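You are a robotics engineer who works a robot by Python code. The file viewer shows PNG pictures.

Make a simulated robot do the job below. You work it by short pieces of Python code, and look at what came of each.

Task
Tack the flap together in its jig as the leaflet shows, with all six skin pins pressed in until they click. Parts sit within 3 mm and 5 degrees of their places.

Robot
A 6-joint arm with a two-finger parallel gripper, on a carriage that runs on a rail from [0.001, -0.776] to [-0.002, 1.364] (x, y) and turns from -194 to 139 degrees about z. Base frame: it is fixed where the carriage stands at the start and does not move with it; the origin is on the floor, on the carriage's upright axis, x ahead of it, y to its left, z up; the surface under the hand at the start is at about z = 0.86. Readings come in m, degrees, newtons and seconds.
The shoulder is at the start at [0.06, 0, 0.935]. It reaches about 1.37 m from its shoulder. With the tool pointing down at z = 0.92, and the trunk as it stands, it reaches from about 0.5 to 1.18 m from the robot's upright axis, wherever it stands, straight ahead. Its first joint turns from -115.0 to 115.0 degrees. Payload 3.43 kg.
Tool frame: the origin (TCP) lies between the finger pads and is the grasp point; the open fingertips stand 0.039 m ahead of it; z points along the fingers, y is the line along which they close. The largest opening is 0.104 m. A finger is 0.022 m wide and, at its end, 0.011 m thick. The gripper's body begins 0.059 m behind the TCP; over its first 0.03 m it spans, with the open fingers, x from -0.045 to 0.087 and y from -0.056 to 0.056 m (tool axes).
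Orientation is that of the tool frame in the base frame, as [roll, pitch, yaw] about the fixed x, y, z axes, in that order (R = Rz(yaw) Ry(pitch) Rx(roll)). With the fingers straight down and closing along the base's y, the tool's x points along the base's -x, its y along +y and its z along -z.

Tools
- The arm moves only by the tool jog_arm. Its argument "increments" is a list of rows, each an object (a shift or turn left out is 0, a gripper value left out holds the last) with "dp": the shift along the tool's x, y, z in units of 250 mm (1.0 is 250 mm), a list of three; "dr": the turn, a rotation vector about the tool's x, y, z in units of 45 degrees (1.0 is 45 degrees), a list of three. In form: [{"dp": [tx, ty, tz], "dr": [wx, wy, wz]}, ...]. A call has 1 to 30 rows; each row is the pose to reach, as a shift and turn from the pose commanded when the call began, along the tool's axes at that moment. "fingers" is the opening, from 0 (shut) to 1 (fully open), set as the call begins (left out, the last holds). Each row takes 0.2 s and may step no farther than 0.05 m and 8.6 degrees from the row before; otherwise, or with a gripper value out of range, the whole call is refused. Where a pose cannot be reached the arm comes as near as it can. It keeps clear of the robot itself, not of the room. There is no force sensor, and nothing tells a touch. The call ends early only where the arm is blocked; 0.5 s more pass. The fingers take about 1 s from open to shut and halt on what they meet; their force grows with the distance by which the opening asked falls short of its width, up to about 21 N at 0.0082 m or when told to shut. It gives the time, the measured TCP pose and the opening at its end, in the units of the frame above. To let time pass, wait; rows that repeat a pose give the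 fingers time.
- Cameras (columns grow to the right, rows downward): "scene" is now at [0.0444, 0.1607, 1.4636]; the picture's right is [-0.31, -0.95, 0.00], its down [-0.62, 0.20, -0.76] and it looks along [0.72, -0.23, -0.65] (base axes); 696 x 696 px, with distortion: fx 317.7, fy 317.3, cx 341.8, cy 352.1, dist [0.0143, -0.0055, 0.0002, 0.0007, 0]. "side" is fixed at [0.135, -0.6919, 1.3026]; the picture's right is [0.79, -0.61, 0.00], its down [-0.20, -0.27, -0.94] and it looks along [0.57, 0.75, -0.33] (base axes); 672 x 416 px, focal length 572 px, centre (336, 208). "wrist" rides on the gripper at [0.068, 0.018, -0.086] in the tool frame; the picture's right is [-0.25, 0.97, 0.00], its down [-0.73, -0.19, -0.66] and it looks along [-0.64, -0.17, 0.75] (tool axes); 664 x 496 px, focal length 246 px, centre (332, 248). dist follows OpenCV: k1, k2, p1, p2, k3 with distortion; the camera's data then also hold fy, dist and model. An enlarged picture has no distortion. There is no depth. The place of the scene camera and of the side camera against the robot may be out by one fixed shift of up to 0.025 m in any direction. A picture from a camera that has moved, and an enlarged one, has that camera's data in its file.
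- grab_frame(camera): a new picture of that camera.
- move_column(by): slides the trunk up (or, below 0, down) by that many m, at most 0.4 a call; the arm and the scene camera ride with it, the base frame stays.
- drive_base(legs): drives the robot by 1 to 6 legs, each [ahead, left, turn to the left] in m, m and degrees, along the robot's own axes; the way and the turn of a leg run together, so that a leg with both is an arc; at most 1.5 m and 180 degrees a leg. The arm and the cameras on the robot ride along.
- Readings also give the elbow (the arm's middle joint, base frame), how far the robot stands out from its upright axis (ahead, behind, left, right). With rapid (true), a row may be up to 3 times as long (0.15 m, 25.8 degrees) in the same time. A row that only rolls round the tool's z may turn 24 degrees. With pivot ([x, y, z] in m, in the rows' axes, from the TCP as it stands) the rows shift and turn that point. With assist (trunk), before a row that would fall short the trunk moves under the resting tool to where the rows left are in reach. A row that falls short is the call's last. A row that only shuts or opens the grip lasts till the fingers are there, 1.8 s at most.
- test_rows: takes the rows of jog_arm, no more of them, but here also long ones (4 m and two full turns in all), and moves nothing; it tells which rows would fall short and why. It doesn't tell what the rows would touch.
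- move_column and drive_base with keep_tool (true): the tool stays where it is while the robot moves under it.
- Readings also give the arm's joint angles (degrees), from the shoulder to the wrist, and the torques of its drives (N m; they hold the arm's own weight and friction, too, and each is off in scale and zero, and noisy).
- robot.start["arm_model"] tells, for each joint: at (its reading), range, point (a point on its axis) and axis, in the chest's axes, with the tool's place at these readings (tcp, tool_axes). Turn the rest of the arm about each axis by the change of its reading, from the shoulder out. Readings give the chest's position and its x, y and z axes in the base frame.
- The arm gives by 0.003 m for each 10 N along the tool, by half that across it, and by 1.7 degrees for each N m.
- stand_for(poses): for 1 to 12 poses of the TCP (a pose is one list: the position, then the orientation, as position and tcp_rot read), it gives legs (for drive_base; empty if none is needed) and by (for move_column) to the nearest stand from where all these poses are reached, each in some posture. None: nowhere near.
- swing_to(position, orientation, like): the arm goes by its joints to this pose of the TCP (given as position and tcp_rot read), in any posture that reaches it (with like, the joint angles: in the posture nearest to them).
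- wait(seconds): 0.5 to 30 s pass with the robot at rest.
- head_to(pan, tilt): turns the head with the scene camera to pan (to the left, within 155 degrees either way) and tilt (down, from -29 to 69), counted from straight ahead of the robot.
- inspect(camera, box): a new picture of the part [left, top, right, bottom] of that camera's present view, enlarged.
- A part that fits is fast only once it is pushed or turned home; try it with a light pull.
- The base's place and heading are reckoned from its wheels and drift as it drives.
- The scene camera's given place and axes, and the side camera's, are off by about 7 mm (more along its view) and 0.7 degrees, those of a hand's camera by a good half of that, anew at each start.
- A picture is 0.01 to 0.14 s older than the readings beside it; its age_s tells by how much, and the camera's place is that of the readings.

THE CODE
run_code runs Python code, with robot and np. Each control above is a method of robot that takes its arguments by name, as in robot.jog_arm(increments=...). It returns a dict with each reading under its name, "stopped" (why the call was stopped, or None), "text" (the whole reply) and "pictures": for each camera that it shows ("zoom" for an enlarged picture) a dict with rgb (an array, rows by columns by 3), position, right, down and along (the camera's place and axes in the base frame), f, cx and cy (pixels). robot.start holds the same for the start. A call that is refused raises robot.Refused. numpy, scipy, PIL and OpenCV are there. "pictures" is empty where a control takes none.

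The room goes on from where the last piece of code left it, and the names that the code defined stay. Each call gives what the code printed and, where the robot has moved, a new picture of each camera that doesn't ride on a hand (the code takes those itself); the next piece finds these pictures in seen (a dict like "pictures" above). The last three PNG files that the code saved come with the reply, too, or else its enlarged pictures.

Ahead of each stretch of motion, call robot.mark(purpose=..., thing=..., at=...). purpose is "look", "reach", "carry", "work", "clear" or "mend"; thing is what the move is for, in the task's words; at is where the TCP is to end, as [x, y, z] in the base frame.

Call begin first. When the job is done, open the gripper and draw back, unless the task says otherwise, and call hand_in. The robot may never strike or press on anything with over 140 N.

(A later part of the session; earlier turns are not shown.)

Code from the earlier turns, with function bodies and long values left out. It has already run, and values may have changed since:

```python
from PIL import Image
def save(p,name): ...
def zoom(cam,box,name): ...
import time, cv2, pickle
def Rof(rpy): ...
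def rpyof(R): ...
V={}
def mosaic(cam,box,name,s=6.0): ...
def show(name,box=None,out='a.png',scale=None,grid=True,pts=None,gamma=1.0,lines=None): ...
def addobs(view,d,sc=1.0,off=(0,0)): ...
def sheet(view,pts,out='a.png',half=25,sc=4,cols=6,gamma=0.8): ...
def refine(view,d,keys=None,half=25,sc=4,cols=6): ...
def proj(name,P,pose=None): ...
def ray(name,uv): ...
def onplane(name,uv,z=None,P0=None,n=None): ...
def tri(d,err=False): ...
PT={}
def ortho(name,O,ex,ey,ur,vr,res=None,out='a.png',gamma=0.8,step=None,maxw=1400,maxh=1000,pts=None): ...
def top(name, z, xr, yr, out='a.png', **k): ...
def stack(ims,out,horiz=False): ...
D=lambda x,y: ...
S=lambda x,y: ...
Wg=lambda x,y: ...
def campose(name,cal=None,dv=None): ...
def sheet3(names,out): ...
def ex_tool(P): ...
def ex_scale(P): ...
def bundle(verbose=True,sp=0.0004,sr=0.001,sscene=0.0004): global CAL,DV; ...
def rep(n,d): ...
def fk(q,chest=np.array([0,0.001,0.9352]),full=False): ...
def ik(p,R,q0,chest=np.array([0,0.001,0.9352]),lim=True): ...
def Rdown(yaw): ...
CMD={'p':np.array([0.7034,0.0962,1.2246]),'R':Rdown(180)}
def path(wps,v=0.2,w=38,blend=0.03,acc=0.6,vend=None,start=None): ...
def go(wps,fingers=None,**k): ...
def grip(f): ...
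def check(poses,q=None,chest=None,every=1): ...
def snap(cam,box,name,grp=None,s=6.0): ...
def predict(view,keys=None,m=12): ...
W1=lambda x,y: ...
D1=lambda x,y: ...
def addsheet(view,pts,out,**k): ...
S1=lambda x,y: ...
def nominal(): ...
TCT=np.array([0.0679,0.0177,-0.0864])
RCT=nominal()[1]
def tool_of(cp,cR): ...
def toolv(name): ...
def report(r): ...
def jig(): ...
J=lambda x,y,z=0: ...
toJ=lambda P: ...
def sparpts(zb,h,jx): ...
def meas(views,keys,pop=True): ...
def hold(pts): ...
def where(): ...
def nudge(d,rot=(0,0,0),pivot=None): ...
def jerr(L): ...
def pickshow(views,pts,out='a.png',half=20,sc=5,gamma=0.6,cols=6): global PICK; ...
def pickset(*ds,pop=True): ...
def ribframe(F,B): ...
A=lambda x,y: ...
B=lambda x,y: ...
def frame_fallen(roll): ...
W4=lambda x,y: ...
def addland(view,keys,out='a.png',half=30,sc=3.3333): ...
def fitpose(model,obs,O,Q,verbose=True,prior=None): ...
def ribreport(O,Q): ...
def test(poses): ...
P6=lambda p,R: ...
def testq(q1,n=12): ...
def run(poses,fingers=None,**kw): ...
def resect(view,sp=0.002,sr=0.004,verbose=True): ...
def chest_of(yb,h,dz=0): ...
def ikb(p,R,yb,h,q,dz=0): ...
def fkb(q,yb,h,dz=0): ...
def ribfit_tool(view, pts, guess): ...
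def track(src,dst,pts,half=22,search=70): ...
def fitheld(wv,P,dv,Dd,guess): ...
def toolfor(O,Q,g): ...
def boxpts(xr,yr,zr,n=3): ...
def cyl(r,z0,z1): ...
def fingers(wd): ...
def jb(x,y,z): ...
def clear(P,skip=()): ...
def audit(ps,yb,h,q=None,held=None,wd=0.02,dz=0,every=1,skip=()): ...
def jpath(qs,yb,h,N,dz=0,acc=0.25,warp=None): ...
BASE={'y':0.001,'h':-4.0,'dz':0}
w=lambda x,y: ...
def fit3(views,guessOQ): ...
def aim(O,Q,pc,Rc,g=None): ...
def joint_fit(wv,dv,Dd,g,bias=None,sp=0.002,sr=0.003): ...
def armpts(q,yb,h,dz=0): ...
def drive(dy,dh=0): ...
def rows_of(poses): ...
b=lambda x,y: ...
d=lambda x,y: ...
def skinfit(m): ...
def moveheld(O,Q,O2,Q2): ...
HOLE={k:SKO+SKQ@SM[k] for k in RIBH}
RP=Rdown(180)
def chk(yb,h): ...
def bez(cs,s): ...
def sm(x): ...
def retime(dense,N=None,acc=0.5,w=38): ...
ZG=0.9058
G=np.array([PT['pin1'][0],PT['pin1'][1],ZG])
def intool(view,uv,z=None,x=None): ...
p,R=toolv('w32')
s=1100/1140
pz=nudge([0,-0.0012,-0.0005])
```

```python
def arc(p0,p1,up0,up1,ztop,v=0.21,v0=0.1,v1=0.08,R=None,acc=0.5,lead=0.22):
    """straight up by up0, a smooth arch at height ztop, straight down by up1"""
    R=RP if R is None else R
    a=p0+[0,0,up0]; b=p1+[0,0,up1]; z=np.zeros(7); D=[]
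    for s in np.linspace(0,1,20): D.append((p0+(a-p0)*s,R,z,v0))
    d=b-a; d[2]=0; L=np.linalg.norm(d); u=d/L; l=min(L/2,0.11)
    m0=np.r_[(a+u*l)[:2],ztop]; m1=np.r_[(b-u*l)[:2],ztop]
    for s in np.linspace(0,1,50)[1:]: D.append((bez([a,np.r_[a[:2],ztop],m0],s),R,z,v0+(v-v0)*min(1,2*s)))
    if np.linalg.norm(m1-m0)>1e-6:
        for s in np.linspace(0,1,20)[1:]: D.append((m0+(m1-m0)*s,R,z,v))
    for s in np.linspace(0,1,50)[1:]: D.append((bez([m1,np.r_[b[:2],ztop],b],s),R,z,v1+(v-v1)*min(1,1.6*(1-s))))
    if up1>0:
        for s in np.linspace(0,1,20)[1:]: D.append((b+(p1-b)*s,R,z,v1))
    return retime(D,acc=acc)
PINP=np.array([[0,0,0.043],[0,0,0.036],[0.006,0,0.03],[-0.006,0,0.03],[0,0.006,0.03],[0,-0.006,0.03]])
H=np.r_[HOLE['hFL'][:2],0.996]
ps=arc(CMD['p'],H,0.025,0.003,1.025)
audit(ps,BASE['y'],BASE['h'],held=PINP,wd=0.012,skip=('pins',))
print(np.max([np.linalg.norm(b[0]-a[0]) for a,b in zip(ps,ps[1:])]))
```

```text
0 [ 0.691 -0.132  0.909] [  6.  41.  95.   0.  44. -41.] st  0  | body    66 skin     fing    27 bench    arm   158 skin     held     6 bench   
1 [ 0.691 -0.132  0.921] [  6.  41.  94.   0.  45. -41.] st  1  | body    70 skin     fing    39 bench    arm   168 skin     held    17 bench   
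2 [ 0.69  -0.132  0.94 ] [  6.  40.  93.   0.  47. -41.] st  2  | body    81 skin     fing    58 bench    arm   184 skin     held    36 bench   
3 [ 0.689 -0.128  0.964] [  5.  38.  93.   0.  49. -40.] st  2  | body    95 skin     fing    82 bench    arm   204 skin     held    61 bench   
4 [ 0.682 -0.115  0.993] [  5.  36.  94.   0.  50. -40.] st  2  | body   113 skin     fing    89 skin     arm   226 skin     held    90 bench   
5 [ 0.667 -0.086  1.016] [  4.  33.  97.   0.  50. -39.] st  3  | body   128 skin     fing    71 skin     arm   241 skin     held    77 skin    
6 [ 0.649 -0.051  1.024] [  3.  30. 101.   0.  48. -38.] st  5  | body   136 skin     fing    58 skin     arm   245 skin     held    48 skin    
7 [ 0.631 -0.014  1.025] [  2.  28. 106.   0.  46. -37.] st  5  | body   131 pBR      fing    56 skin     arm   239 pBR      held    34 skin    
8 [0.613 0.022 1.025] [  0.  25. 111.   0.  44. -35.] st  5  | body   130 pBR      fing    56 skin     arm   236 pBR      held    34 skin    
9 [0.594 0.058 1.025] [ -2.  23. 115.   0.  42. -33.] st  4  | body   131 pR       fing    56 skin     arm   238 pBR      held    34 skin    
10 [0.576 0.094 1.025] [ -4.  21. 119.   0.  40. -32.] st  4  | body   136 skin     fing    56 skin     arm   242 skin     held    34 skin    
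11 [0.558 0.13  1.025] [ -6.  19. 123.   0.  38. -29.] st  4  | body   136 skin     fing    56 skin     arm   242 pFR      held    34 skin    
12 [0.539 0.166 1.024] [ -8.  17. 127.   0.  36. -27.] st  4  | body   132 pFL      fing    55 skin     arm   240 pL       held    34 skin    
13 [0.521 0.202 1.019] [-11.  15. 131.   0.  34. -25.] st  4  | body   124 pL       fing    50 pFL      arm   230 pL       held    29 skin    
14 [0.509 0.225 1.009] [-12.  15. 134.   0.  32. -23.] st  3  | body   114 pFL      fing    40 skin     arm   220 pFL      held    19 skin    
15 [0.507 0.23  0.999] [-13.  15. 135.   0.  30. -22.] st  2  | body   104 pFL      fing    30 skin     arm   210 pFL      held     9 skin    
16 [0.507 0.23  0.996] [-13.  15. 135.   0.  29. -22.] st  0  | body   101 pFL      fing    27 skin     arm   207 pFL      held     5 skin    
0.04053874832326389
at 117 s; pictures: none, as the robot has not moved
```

```python
robot.mark(purpose='carry',thing='skin pin',at=[float(x) for x in np.r_[HOLE['hFL'][:2],0.977]])
run(ps)
WB=[280,150,390,270]
def look(n,hole,hw=28):
    snap('wrist',WB,'w%s'%n)
    uv=proj('d30',HOLE[hole]+[0,0,0.012])/6+[140,190]; snap('side',[uv[0]-56,uv[1]-34,uv[0]+56,uv[1]+34],'d%s'%n)
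    uv=proj('s31',HOLE[hole]+[0,0,0.012])/6+[360,290]; snap('scene',[uv[0]-58,uv[1]-58,uv[0]+58,uv[1]+58],'s%s'%n); 
    if V['s%s'%n]['grp']!='s31':
        print('scene moved',(V['s%s'%n]['position']-V['s31']['position'])*1000); V['s%s'%n]['position']=V['s31']['position'].copy(); V['s%s'%n]['R']=V['s31']['R'].copy(); V['s%s'%n]['grp']='s31'
    ims=[show('w%s'%n,out=None,gamma=0.6,scale=1.3)]
    for c in 'ds':
        u,v=proj(c+str(n),HOLE[hole]); ims.append(show(c+str(n),[u-60,v-125,u+60,v+30],out=None,gamma=0.6,scale=3.0))
    im=Image.new('RGB',(ims[0].width+ims[1].width+4,max(ims[0].height,ims[1].height*2+4))); im.paste(ims[0],(0,0)); im.paste(ims[1],(ims[0].width+4,0)); im.paste(ims[2],(ims[0].width+4,ims[1].height+4)); im.save('a.png')
look(34,'hFL')
```

```text
t 120.7 stop None act [0.5053 0.2316 0.9979] err mm [-1.7  1.6  1.9] rot err [ 0.08 -0.19  0.02] read-act [ 1.3 -1.2 -2.8] w 0.0121 
   q [-13.0, 15.3, 0.0, 135.2, 0.4, 29.4, -22.4] tq [-2.33, -29.11, -4.0, -8.15, -0.31, -0.06, -0.56] chest [-0.0016, 0.4515, 0.9358]
scene moved [-0.3 -0.1  0.1]
at 121 s; pictures: scene, side, a.png
```

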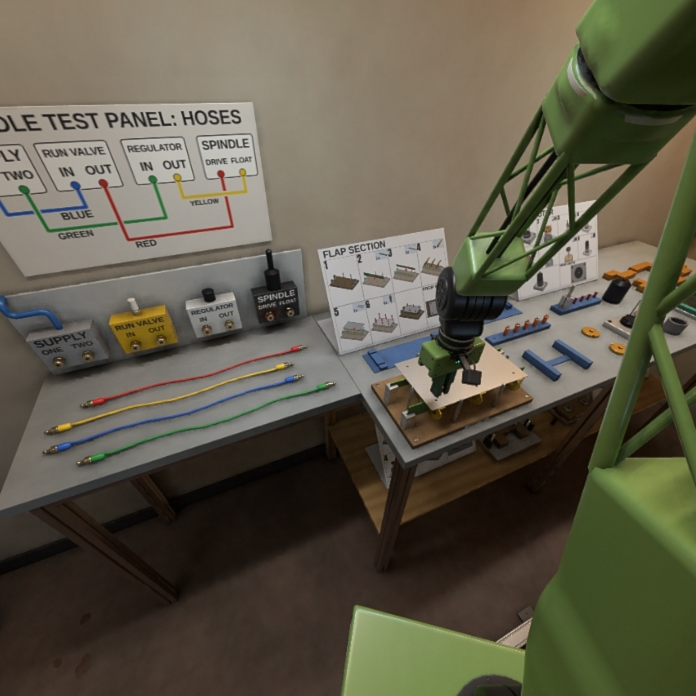

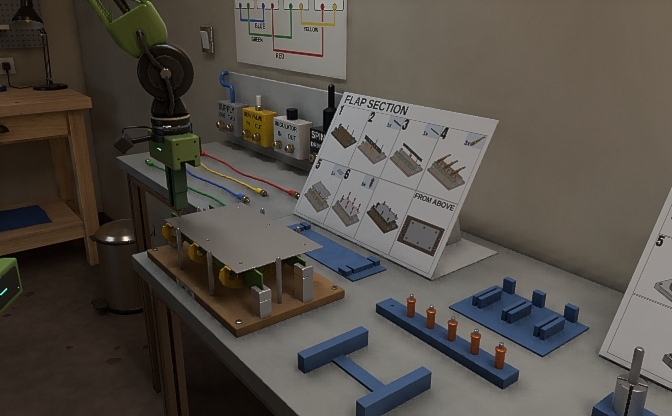

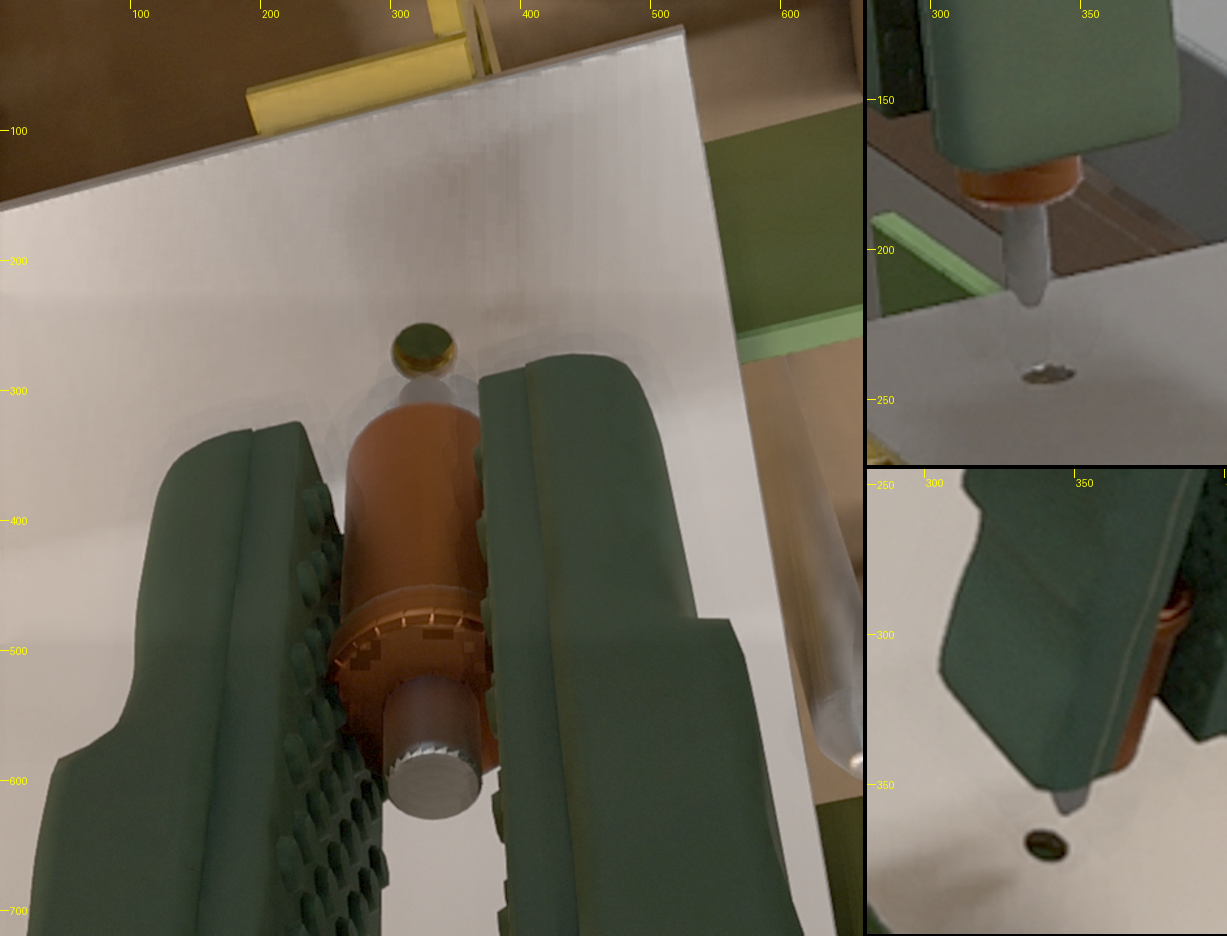

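```python
tip0=HOLE['hFL']+[-0.001,0.001,0.007]
pickshow(['d34','s34','w34'],{'tip':tip0,'hole':HOLE['hFL'],'base':tip0+[0,0,0.0125]},half=32,sc=5,cols=3)
```

```text
at 121 s; pictures: a.png
```

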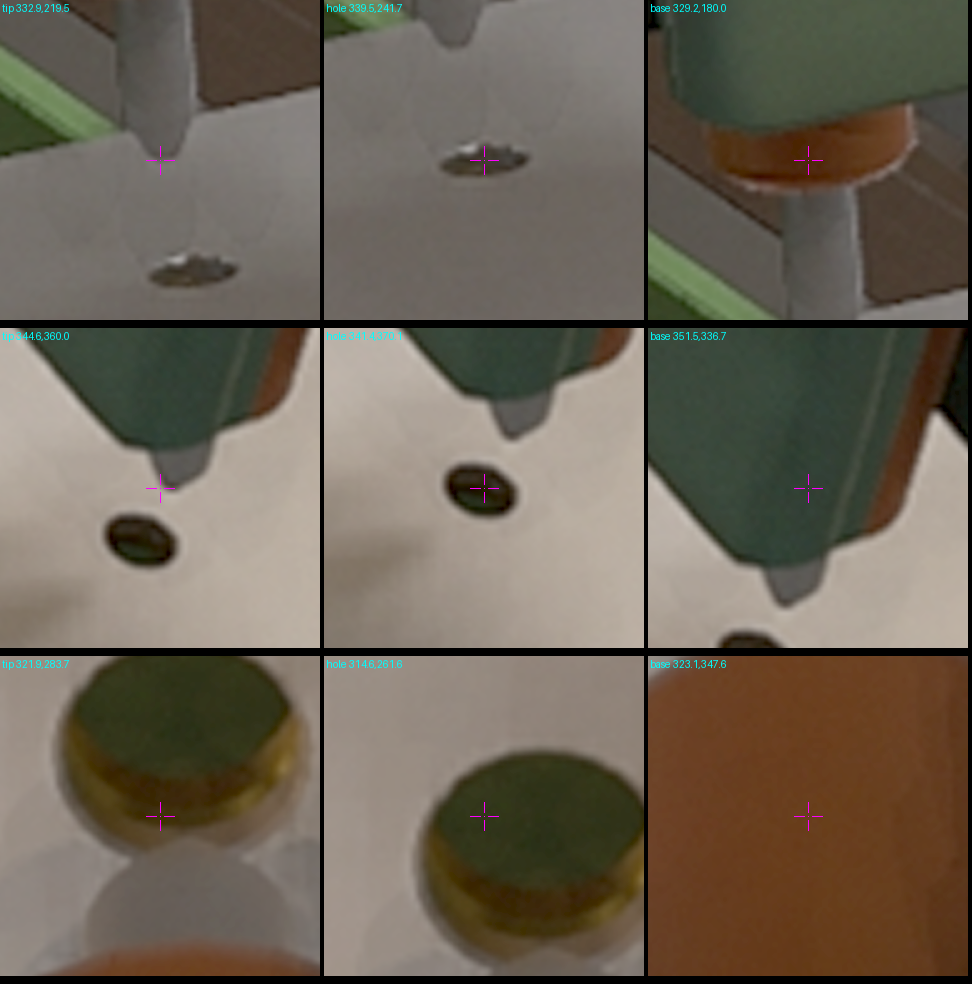

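```python
PICK=(['d34','s34'],)+PICK[1:]
m=pickset(dict(tip=(162,155),hole=(484,160),base=None),dict(tip=(174,483),hole=(480,490)))
print('tip-hole',(m['tip']-m['hole'])*1000, (m['hole']-HOLE['hFL'])*1000)
# wrist: hole and tip in tool frame
uvt=np.array([321.9,283.7])+(np.array([187,875])-[160,816])/5
uvh=np.array([321.9,283.7])+(np.array([184,755])-[160,816])/5
for zt in (0.042,0.043,0.044):
    t=intool('w34',uvt,z=zt); hh_=intool('w34',uvh,z=zt+(m['tip']-m['hole'])[2]); print(t*1000,hh_*1000)
print(intool('w34',np.array([432,787])/1.3,z=-0.0063)*1000)
# pin length from side view
c,d=ray('d34',np.array([329.2,180.0])+[0.8,0]); s_=((m['tip']-c)[:2]@d[:2])/(d[:2]@d[:2]); print((c+d*s_-m['tip'])*1000)
```

```text
tip J [-57.8255 101.8213  75.537 ] [0.09 0.09]
hole J [-56.4889 101.9455  67.8399] [0.03 0.03]
tip-hole [-1.336  -0.1316  7.6971] [ 0.0779  0.2746 -0.1285]
[-1.0874 -0.2074 42.    ] [-2.4738 -0.5473 49.6971]
[-1.6352 -0.3362 43.    ] [-3.0017 -0.6716 50.6971]
[-2.183 -0.465 44.   ] [-3.5297 -0.7958 51.6971]
[-1.0956 -0.2988 -6.3   ]
[ 0.135  -0.0525 12.2355]
at 121 s; pictures: none, as the robot has not moved
```

```python
a=nudge([0.00135,-0.0001,-0.003]); b=nudge([0.00135,-0.0001,-0.0068])
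run([a,b])
look(35,'hFL')
def tipshow(n,hole,dz,out='b.png',cams='ds'):
    pickshow([c+str(n) for c in cams],{'tip':HOLE[hole]+[0,0,dz],'hole':HOLE[hole],'base':HOLE[hole]+[0,0,dz+0.0122]},half=32,sc=5,cols=3,out=out)
tipshow(35,'hFL',0.001)
```

```text
t 121.3 stop None act [0.5077 0.2295 0.9886] err mm [-0.6 -0.3 -0.6] rot err [ 0.06 -0.12 -0.13] read-act [1.8 2.  0.2] w 0.0121 
   q [-13.0, 16.0, 0.0, 135.4, 0.4, 28.5, -22.4] tq [-4.89, -32.32, -2.81, -7.93, -0.2, -0.02, -0.37] chest [-0.0014, 0.4515, 0.9358]
scene moved [ 0.  -0.3  0. ]
at 121 s; pictures: scene, side, a.png, b.png
```

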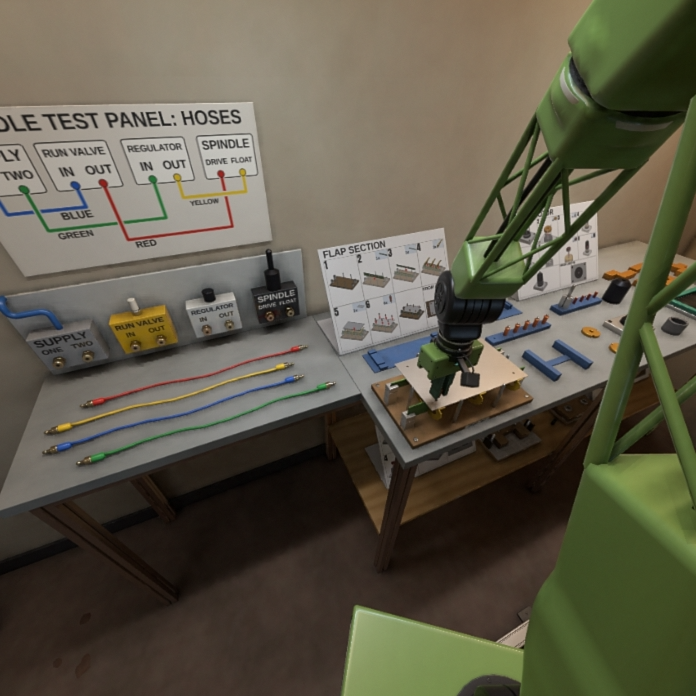

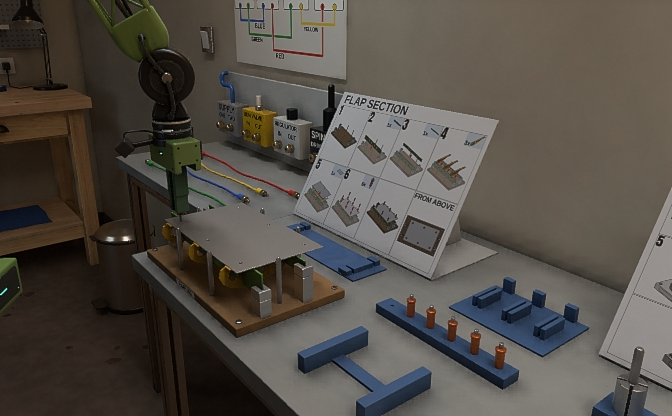

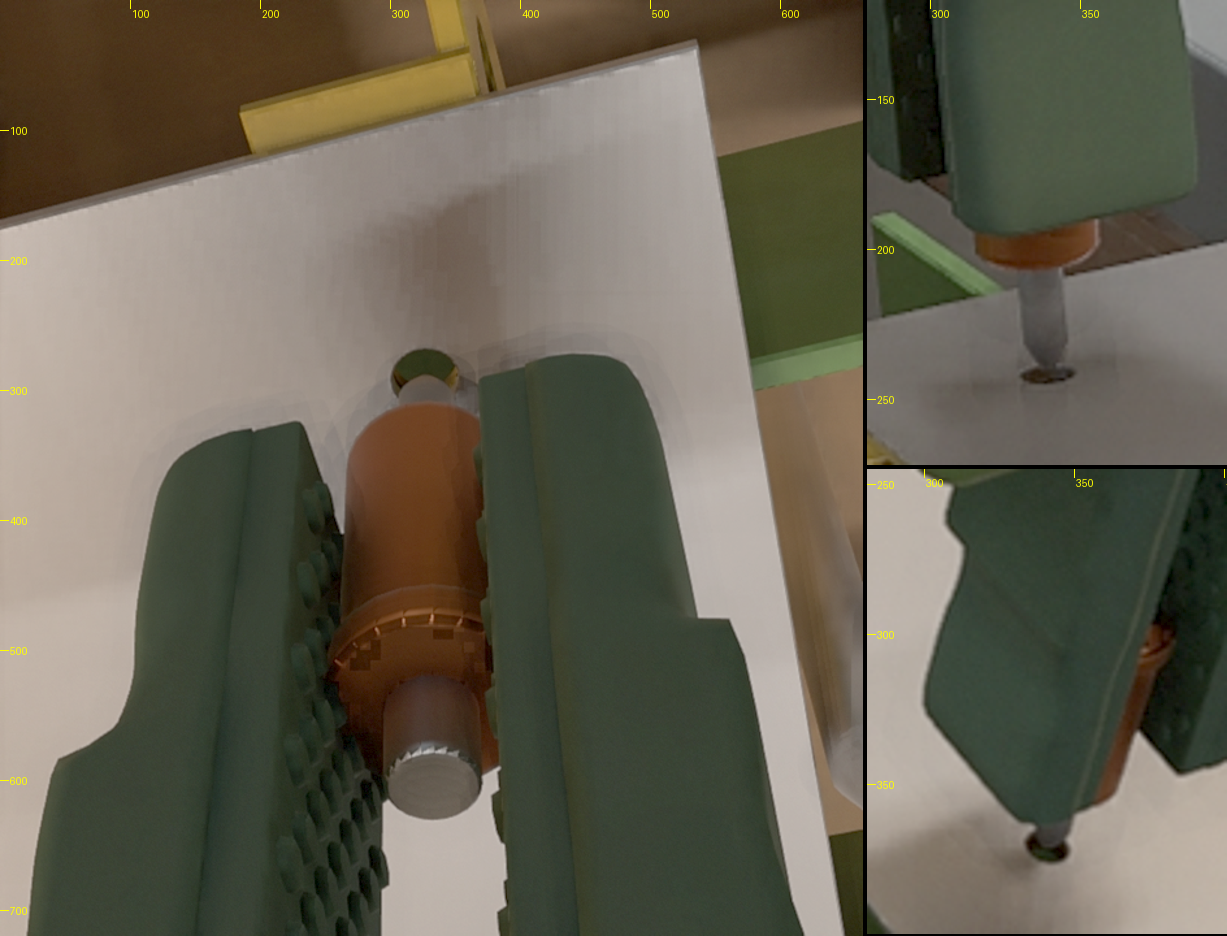

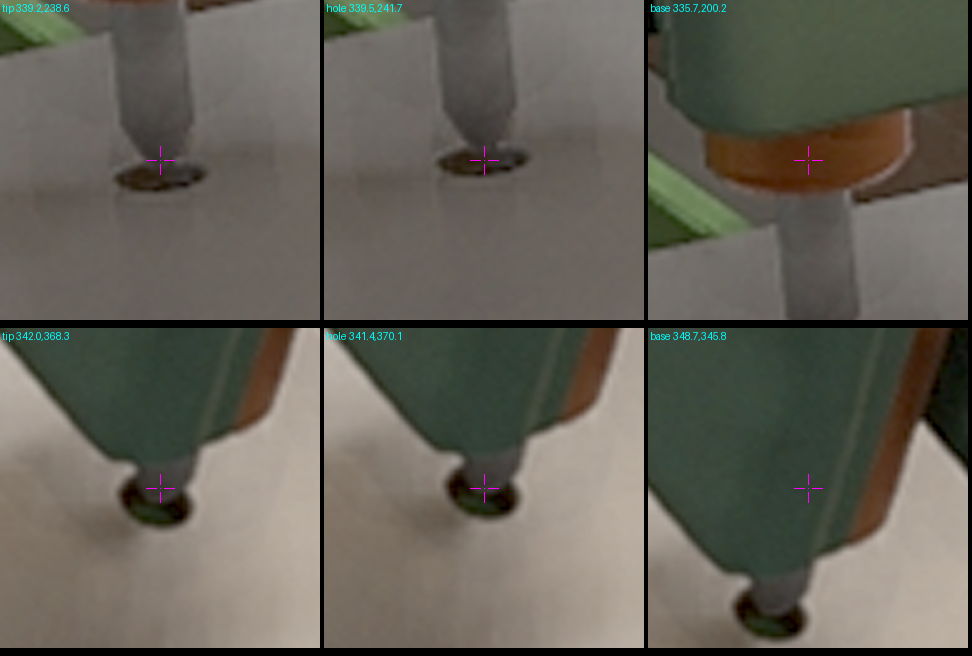

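```python
robot.mark(purpose='work',thing='skin pin',at=[float(x) for x in CMD['p']+[0,0,-0.0131]])
Z0=CMD['p'].copy()
run([nudge([0,0,-d]) for d in (0.003,0.008,0.0125,0.015,0.016)])
look(36,'hFL'); tipshow(36,'hFL',-0.0122)
```

```text
t 122.6 stop None act [0.5066 0.2324 0.9762] err mm [-1.8  2.5  3. ] rot err [-0.01 -0.32  0.03] read-act [ 0.8 -1.6  1.2] w 0.0121 
   q [-13.0, 17.0, 0.0, 136.2, 0.4, 26.5, -22.4] tq [-4.04, -26.83, -3.53, -3.79, -0.09, -0.1, -0.27] chest [-0.0016, 0.4516, 0.9358]
scene moved [-0.4 -0.1  0.1]
at 123 s; pictures: scene, side, a.png, b.png
```

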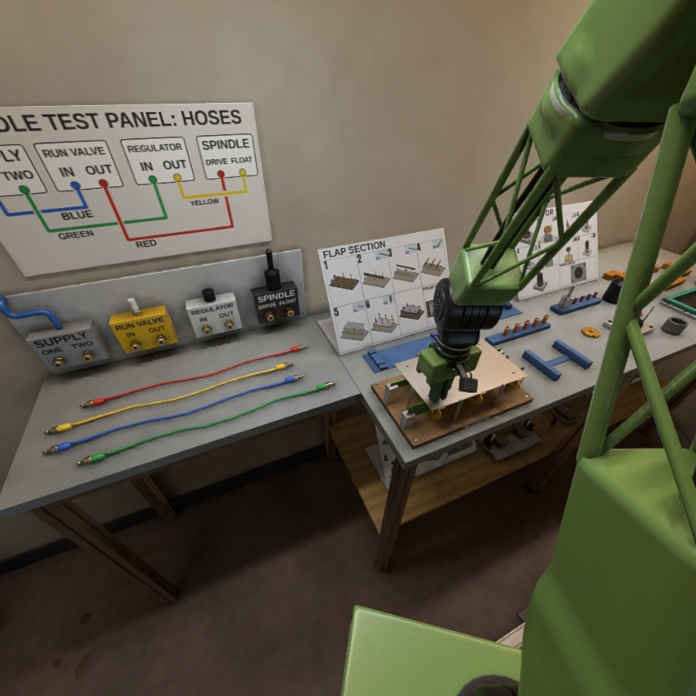

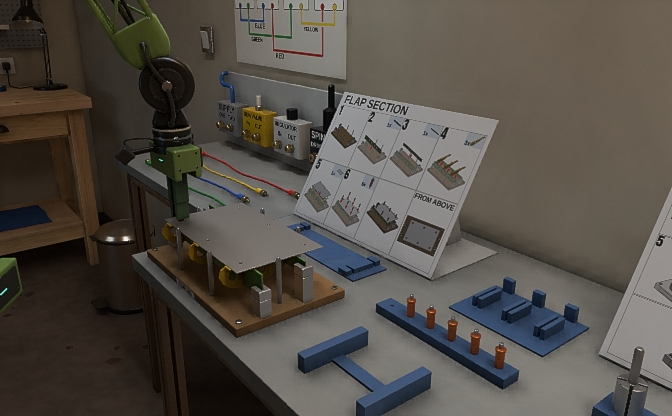

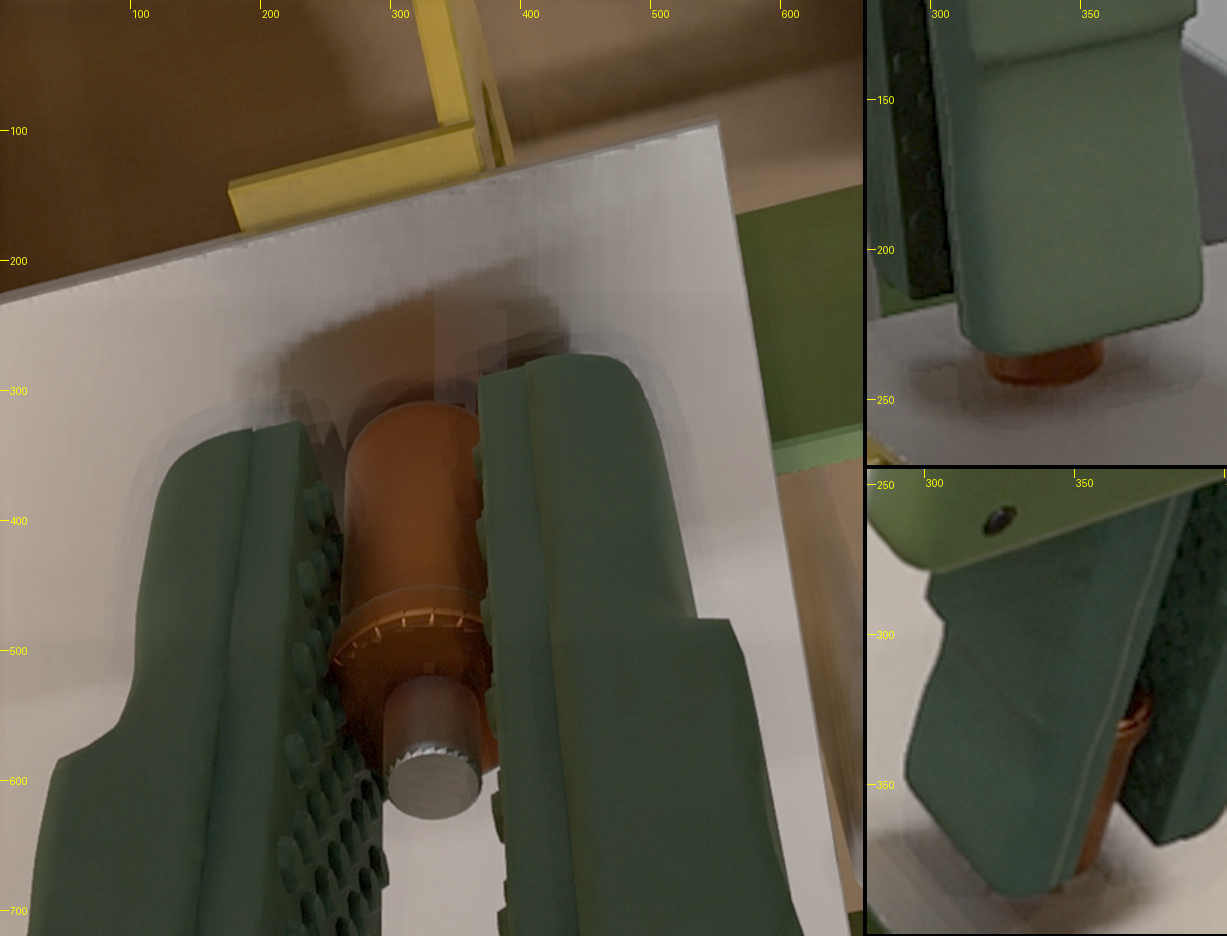

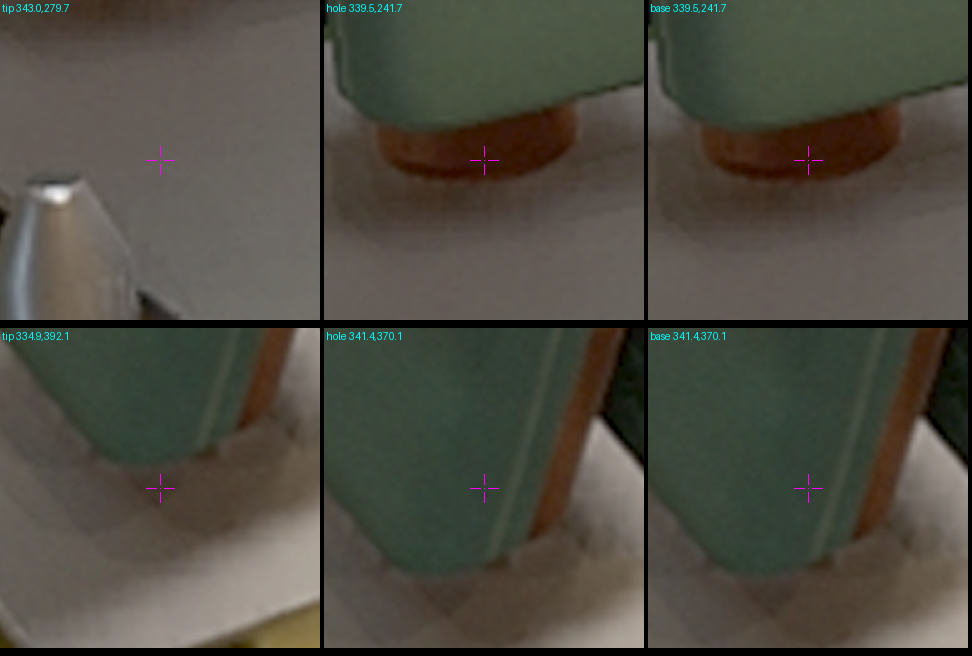

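```python
run([nudge([0,0,-d]) for d in (0.0015,0.003)])
look(37,'hFL'); tipshow(37,'hFL',-0.0122)
```

```text
t 123.2 stop None act [0.5066 0.2325 0.976 ] err mm [-1.8  2.6  5.8] rot err [-0.05 -0.39  0.04] read-act [ 0.7 -1.7  1.2] w 0.0121 
   q [-13.0, 17.1, 0.0, 136.3, 0.4, 26.4, -22.3] tq [-3.22, -22.45, -3.39, -2.19, 0.12, 0.05, -0.39] chest [-0.0019, 0.4516, 0.936]
scene moved [-0.8  0.1  0.3]
at 123 s; pictures: scene, side, a.png, b.png
```

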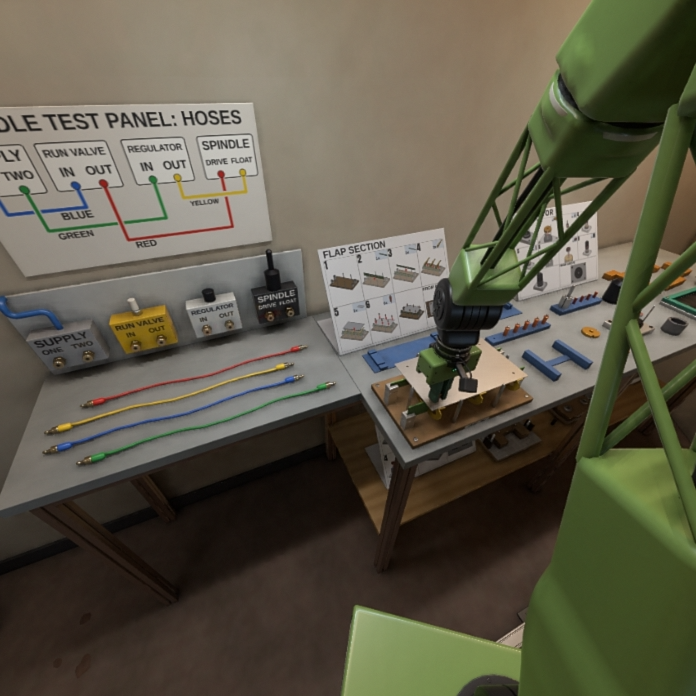

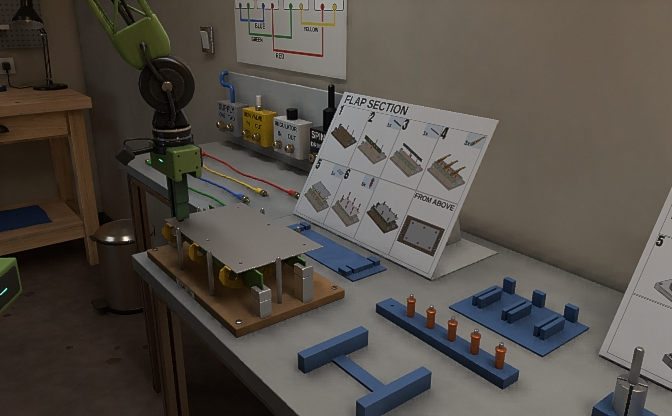

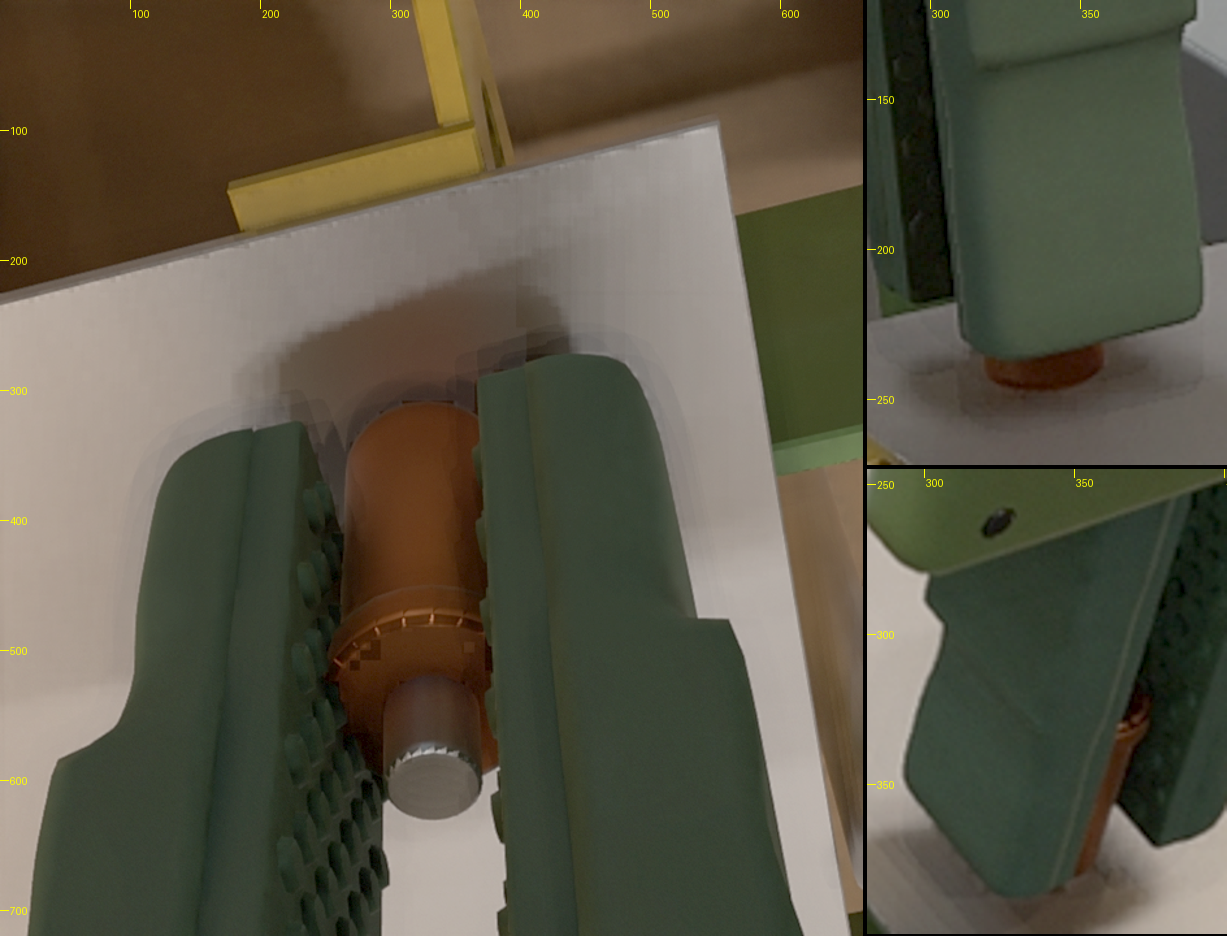

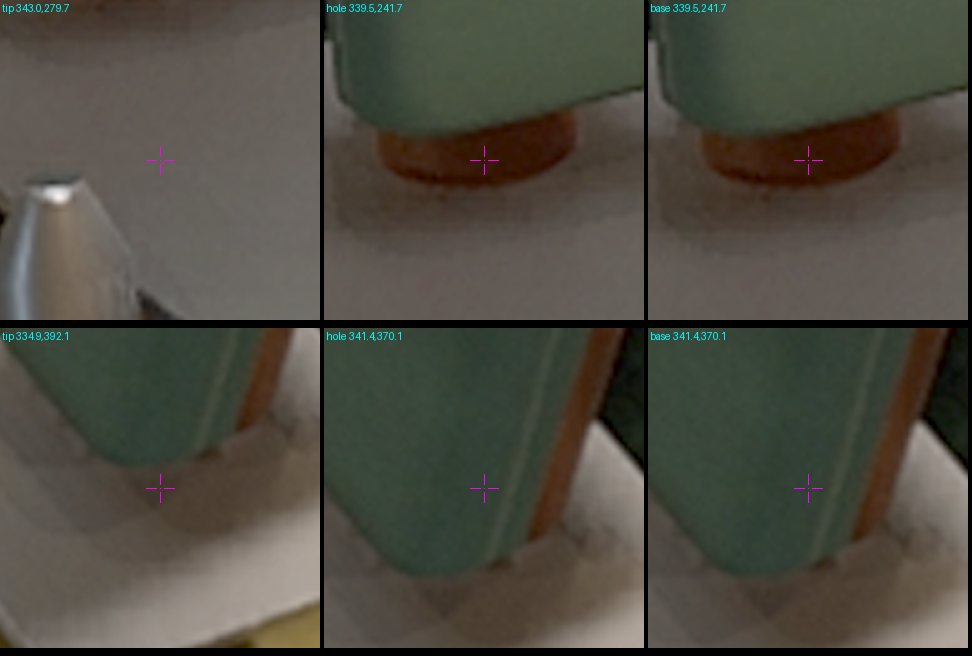

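```python
def shift(n0,n1,box):
    l,t,r_,b=[int(x) for x in box]
    A=cv2.cvtColor(V[n0]['rgb'][t:b,l:r_],cv2.COLOR_RGB2GRAY).astype(np.float32); B=cv2.cvtColor(V[n1]['rgb'][t:b,l:r_],cv2.COLOR_RGB2GRAY).astype(np.float32)
    M=np.eye(2,3,dtype=np.float32)
    try: cc,M=cv2.findTransformECC(A,B,M,cv2.MOTION_TRANSLATION,(3,200,1e-6),None,3)
    except Exception as e: return None
    return M[:,2].round(2),round(cc,3)
ims=[show(n,[230,170,400,330],out=None,gamma=0.6,scale=2.7) for n in ('d35','d36','d37')]
im=Image.new('RGB',(sum(i.width for i in ims),ims[0].height)); [im.paste(i,(k*ims[0].width,0)) for k,i in enumerate(ims)]; im.save('a.png')
for a,b in (('d35','d36'),('d36','d37')):
    print(a,b,'skin corner',shift(a,b,[232,222,275,245]),'rib',shift(a,b,[225,250,275,320]),'finger',shift(a,b,[300,200,400,232]),'pinbase',shift(a,b,[315,236,362,252]),'post',shift(a,b,[305,275,345,320]))
print('wrist skin corner',shift('w36','w37',[500,70,600,150]),'pin',shift('w36','w37',[290,520,375,640]),shift('w35','w37',[290,520,375,640]))
```

```text
d35 d36 skin corner (array([-0.5 ,  0.17], dtype=float32), 0.988) rib (array([0.14, 0.26], dtype=float32), 0.976) finger (array([19.61, 17.83], dtype=float32), 0.542) pinbase (array([-4.09,  1.07], dtype=float32), 0.644) post (array([-0.03,  0.06], dtype=float32), 0.988)
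d36 d37 skin corner (array([0.11, 0.25], dtype=float32), 0.977) rib (array([-0.11,  0.22], dtype=float32), 0.986) finger (array([0.03, 0.99], dtype=float32), 0.997) pinbase (array([0.03, 1.1 ], dtype=float32), 0.991) post (array([0.02, 0.02], dtype=float32), 0.999)
wrist skin corner (array([0.09, 0.14], dtype=float32), 0.998) pin (array([0.07, 0.09], dtype=float32), 0.997) (array([0.16, 0.14], dtype=float32), 0.996)
at 123 s; pictures: a.png
```

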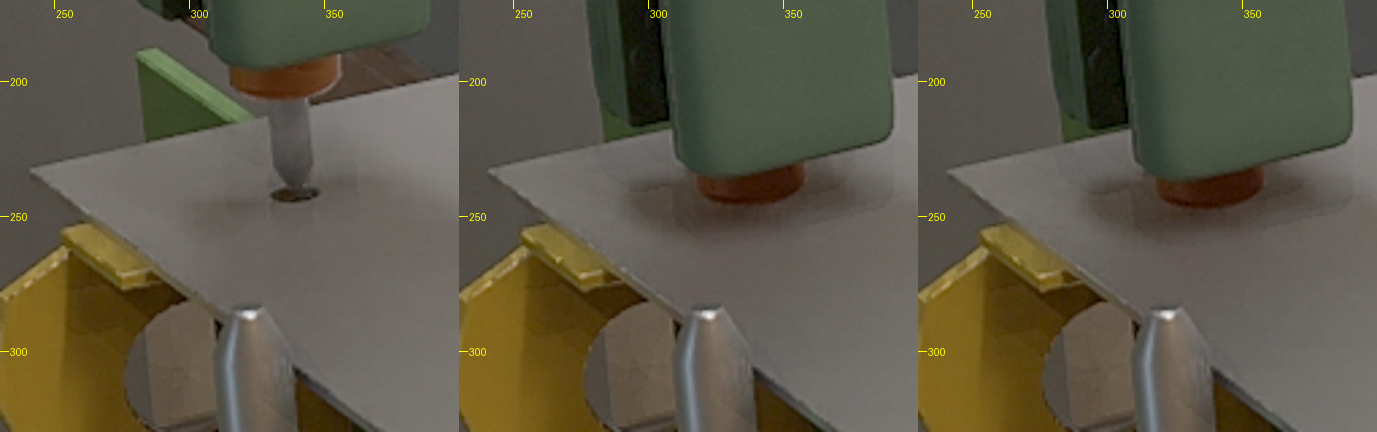

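```python
run([nudge([0,0,-d]) for d in (0.0015,0.003)])
look(38,'hFL'); tipshow(38,'hFL',-0.0122)
for a,b in (('d37','d38'),):
    print(a,b,'skin corner',shift(a,b,[232,222,275,245]),'rib',shift(a,b,[225,250,275,320]),'finger',shift(a,b,[300,200,400,232]),'pinbase',shift(a,b,[315,236,362,252]),'post',shift(a,b,[305,275,345,320]))
print('wrist skin corner',shift('w37','w38',[500,70,600,150]),'pin',shift('w37','w38',[290,520,375,640]))
```

```text
t 124.0 stop None act [0.5058 0.2314 0.9746] err mm [-2.5  1.5  7.4] rot err [-0.09 -0.41 -0.03] read-act [ 1.1 -0.1  0.3] w 0.0121 
   q [-13.0, 17.2, 0.0, 136.4, 0.3, 26.1, -22.3] tq [-3.68, -20.93, -2.93, -1.59, -0.03, -0.07, -0.17] chest [-0.0019, 0.4516, 0.9359]
scene moved [-0.8  0.   0.2]
d37 d38 skin corner (array([-0.93,  1.63], dtype=float32), 0.992) rib (array([-0.13,  1.89], dtype=float32), 0.977) finger (array([-0.7 ,  4.88], dtype=float32), 0.983) pinbase (array([-0.72,  5.17], dtype=float32), 0.676) post (array([-0.05,  0.12], dtype=float32), 0.981)
wrist skin corner (array([2.32, 9.67], dtype=float32), 0.994) pin (array([-0.55, 12.67], dtype=float32), 0.972)
at 124 s; pictures: scene, side, a.png, b.png
```

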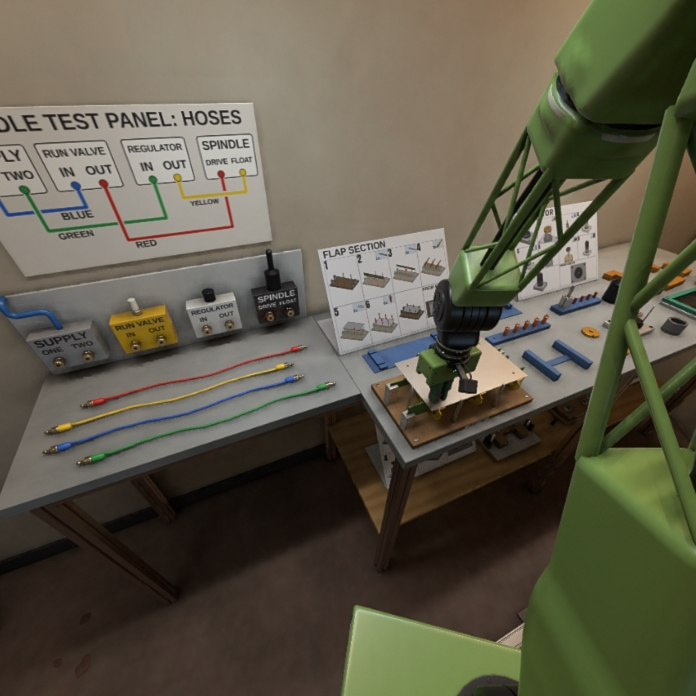

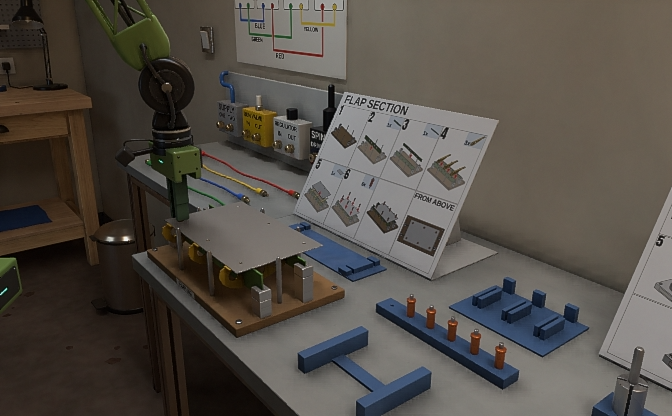

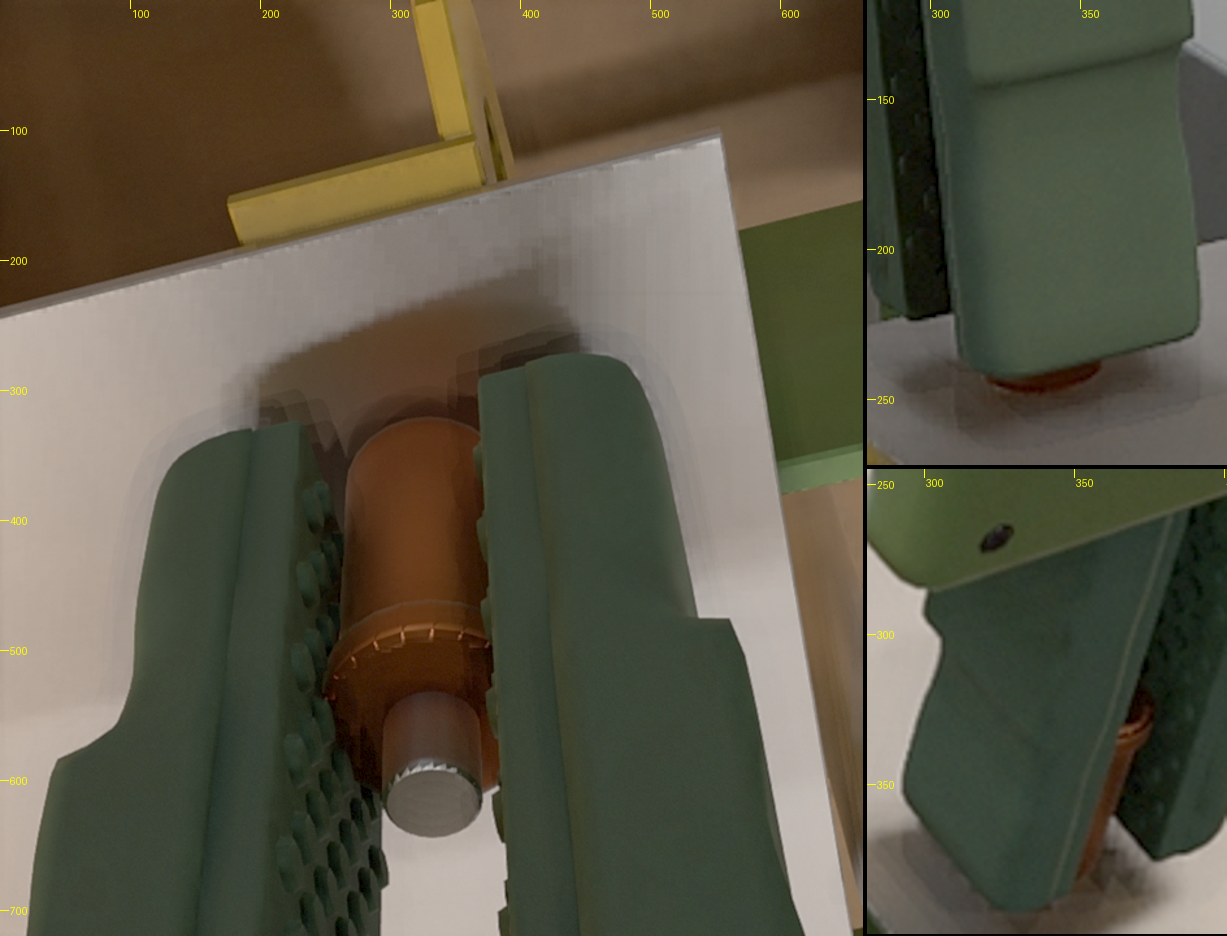

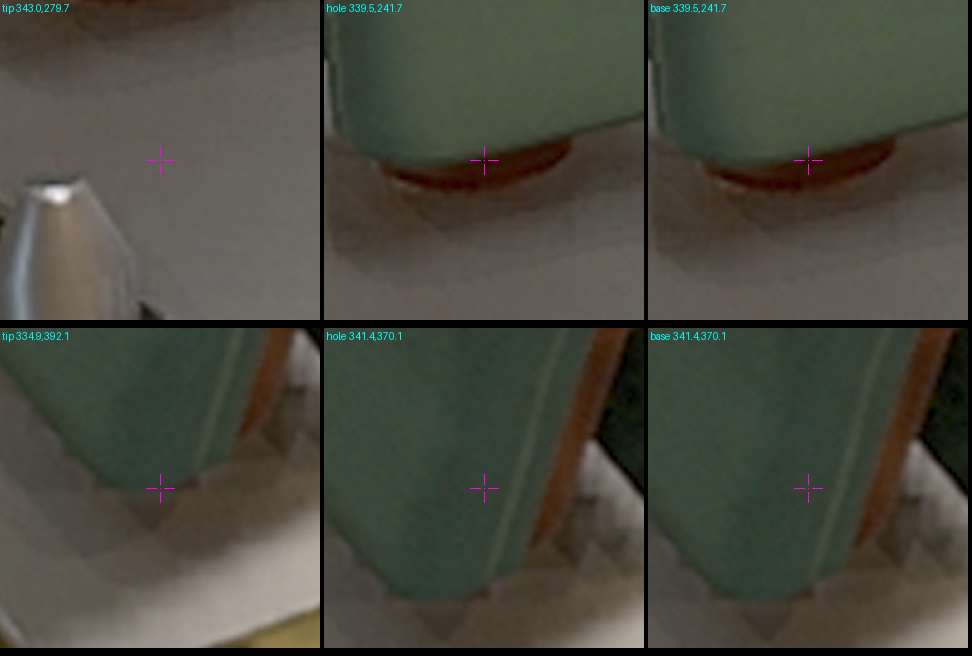

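```python
snap('side',[140,190,340,300],'d38b')
run([(Z0+[0,0,-d],RP) for d in (0.019,0.015,0.0125,0.0115)])
look(39,'hFL'); tipshow(39,'hFL',-0.0122)
snap('side',[140,190,340,300],'d39b')
for a,b in (('d35','d39'),):
    print(a,b,'skin corner',shift(a,b,[232,222,275,245]),'rib',shift(a,b,[225,250,275,320]),'post',shift(a,b,[305,275,345,320]))
print('finger',shift('d38','d39',[300,190,400,232]))
print('wrist skin corner',shift('w38','w39',[500,70,600,150]),'pin',shift('w38','w39',[290,520,375,640]))
stack([show(n,[100,40,1150,620],out=None,gamma=0.7,scale=1.1) for n in ('d38b','d39b')],'c.png')
```

```text
t 125.1 stop None act [0.5076 0.2313 0.9777] err mm [-0.7  1.4  0. ] rot err [ 0.18 -0.08 -0.05] read-act [ 0.8 -0.7  0.8] w 0.0121 
   q [-13.0, 17.0, 0.0, 136.0, 0.5, 27.0, -22.5] tq [-3.02, -34.52, -3.23, -7.26, -0.37, -0.35, -0.33] chest [-0.0015, 0.4515, 0.9357]
scene moved [-0.2 -0.1  0. ]
d35 d39 skin corner None rib (array([ 1.93, -9.26], dtype=float32), 0.969) post (array([-0.02, -0.11], dtype=float32), 0.855)
finger (array([ 2.62, -9.15], dtype=float32), 0.996)
wrist skin corner (array([0.63, 2.91], dtype=float32), 0.97) pin (array([-0.01,  0.33], dtype=float32), 0.984)
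at 125 s; pictures: scene, side, a.png, b.png, c.png
```

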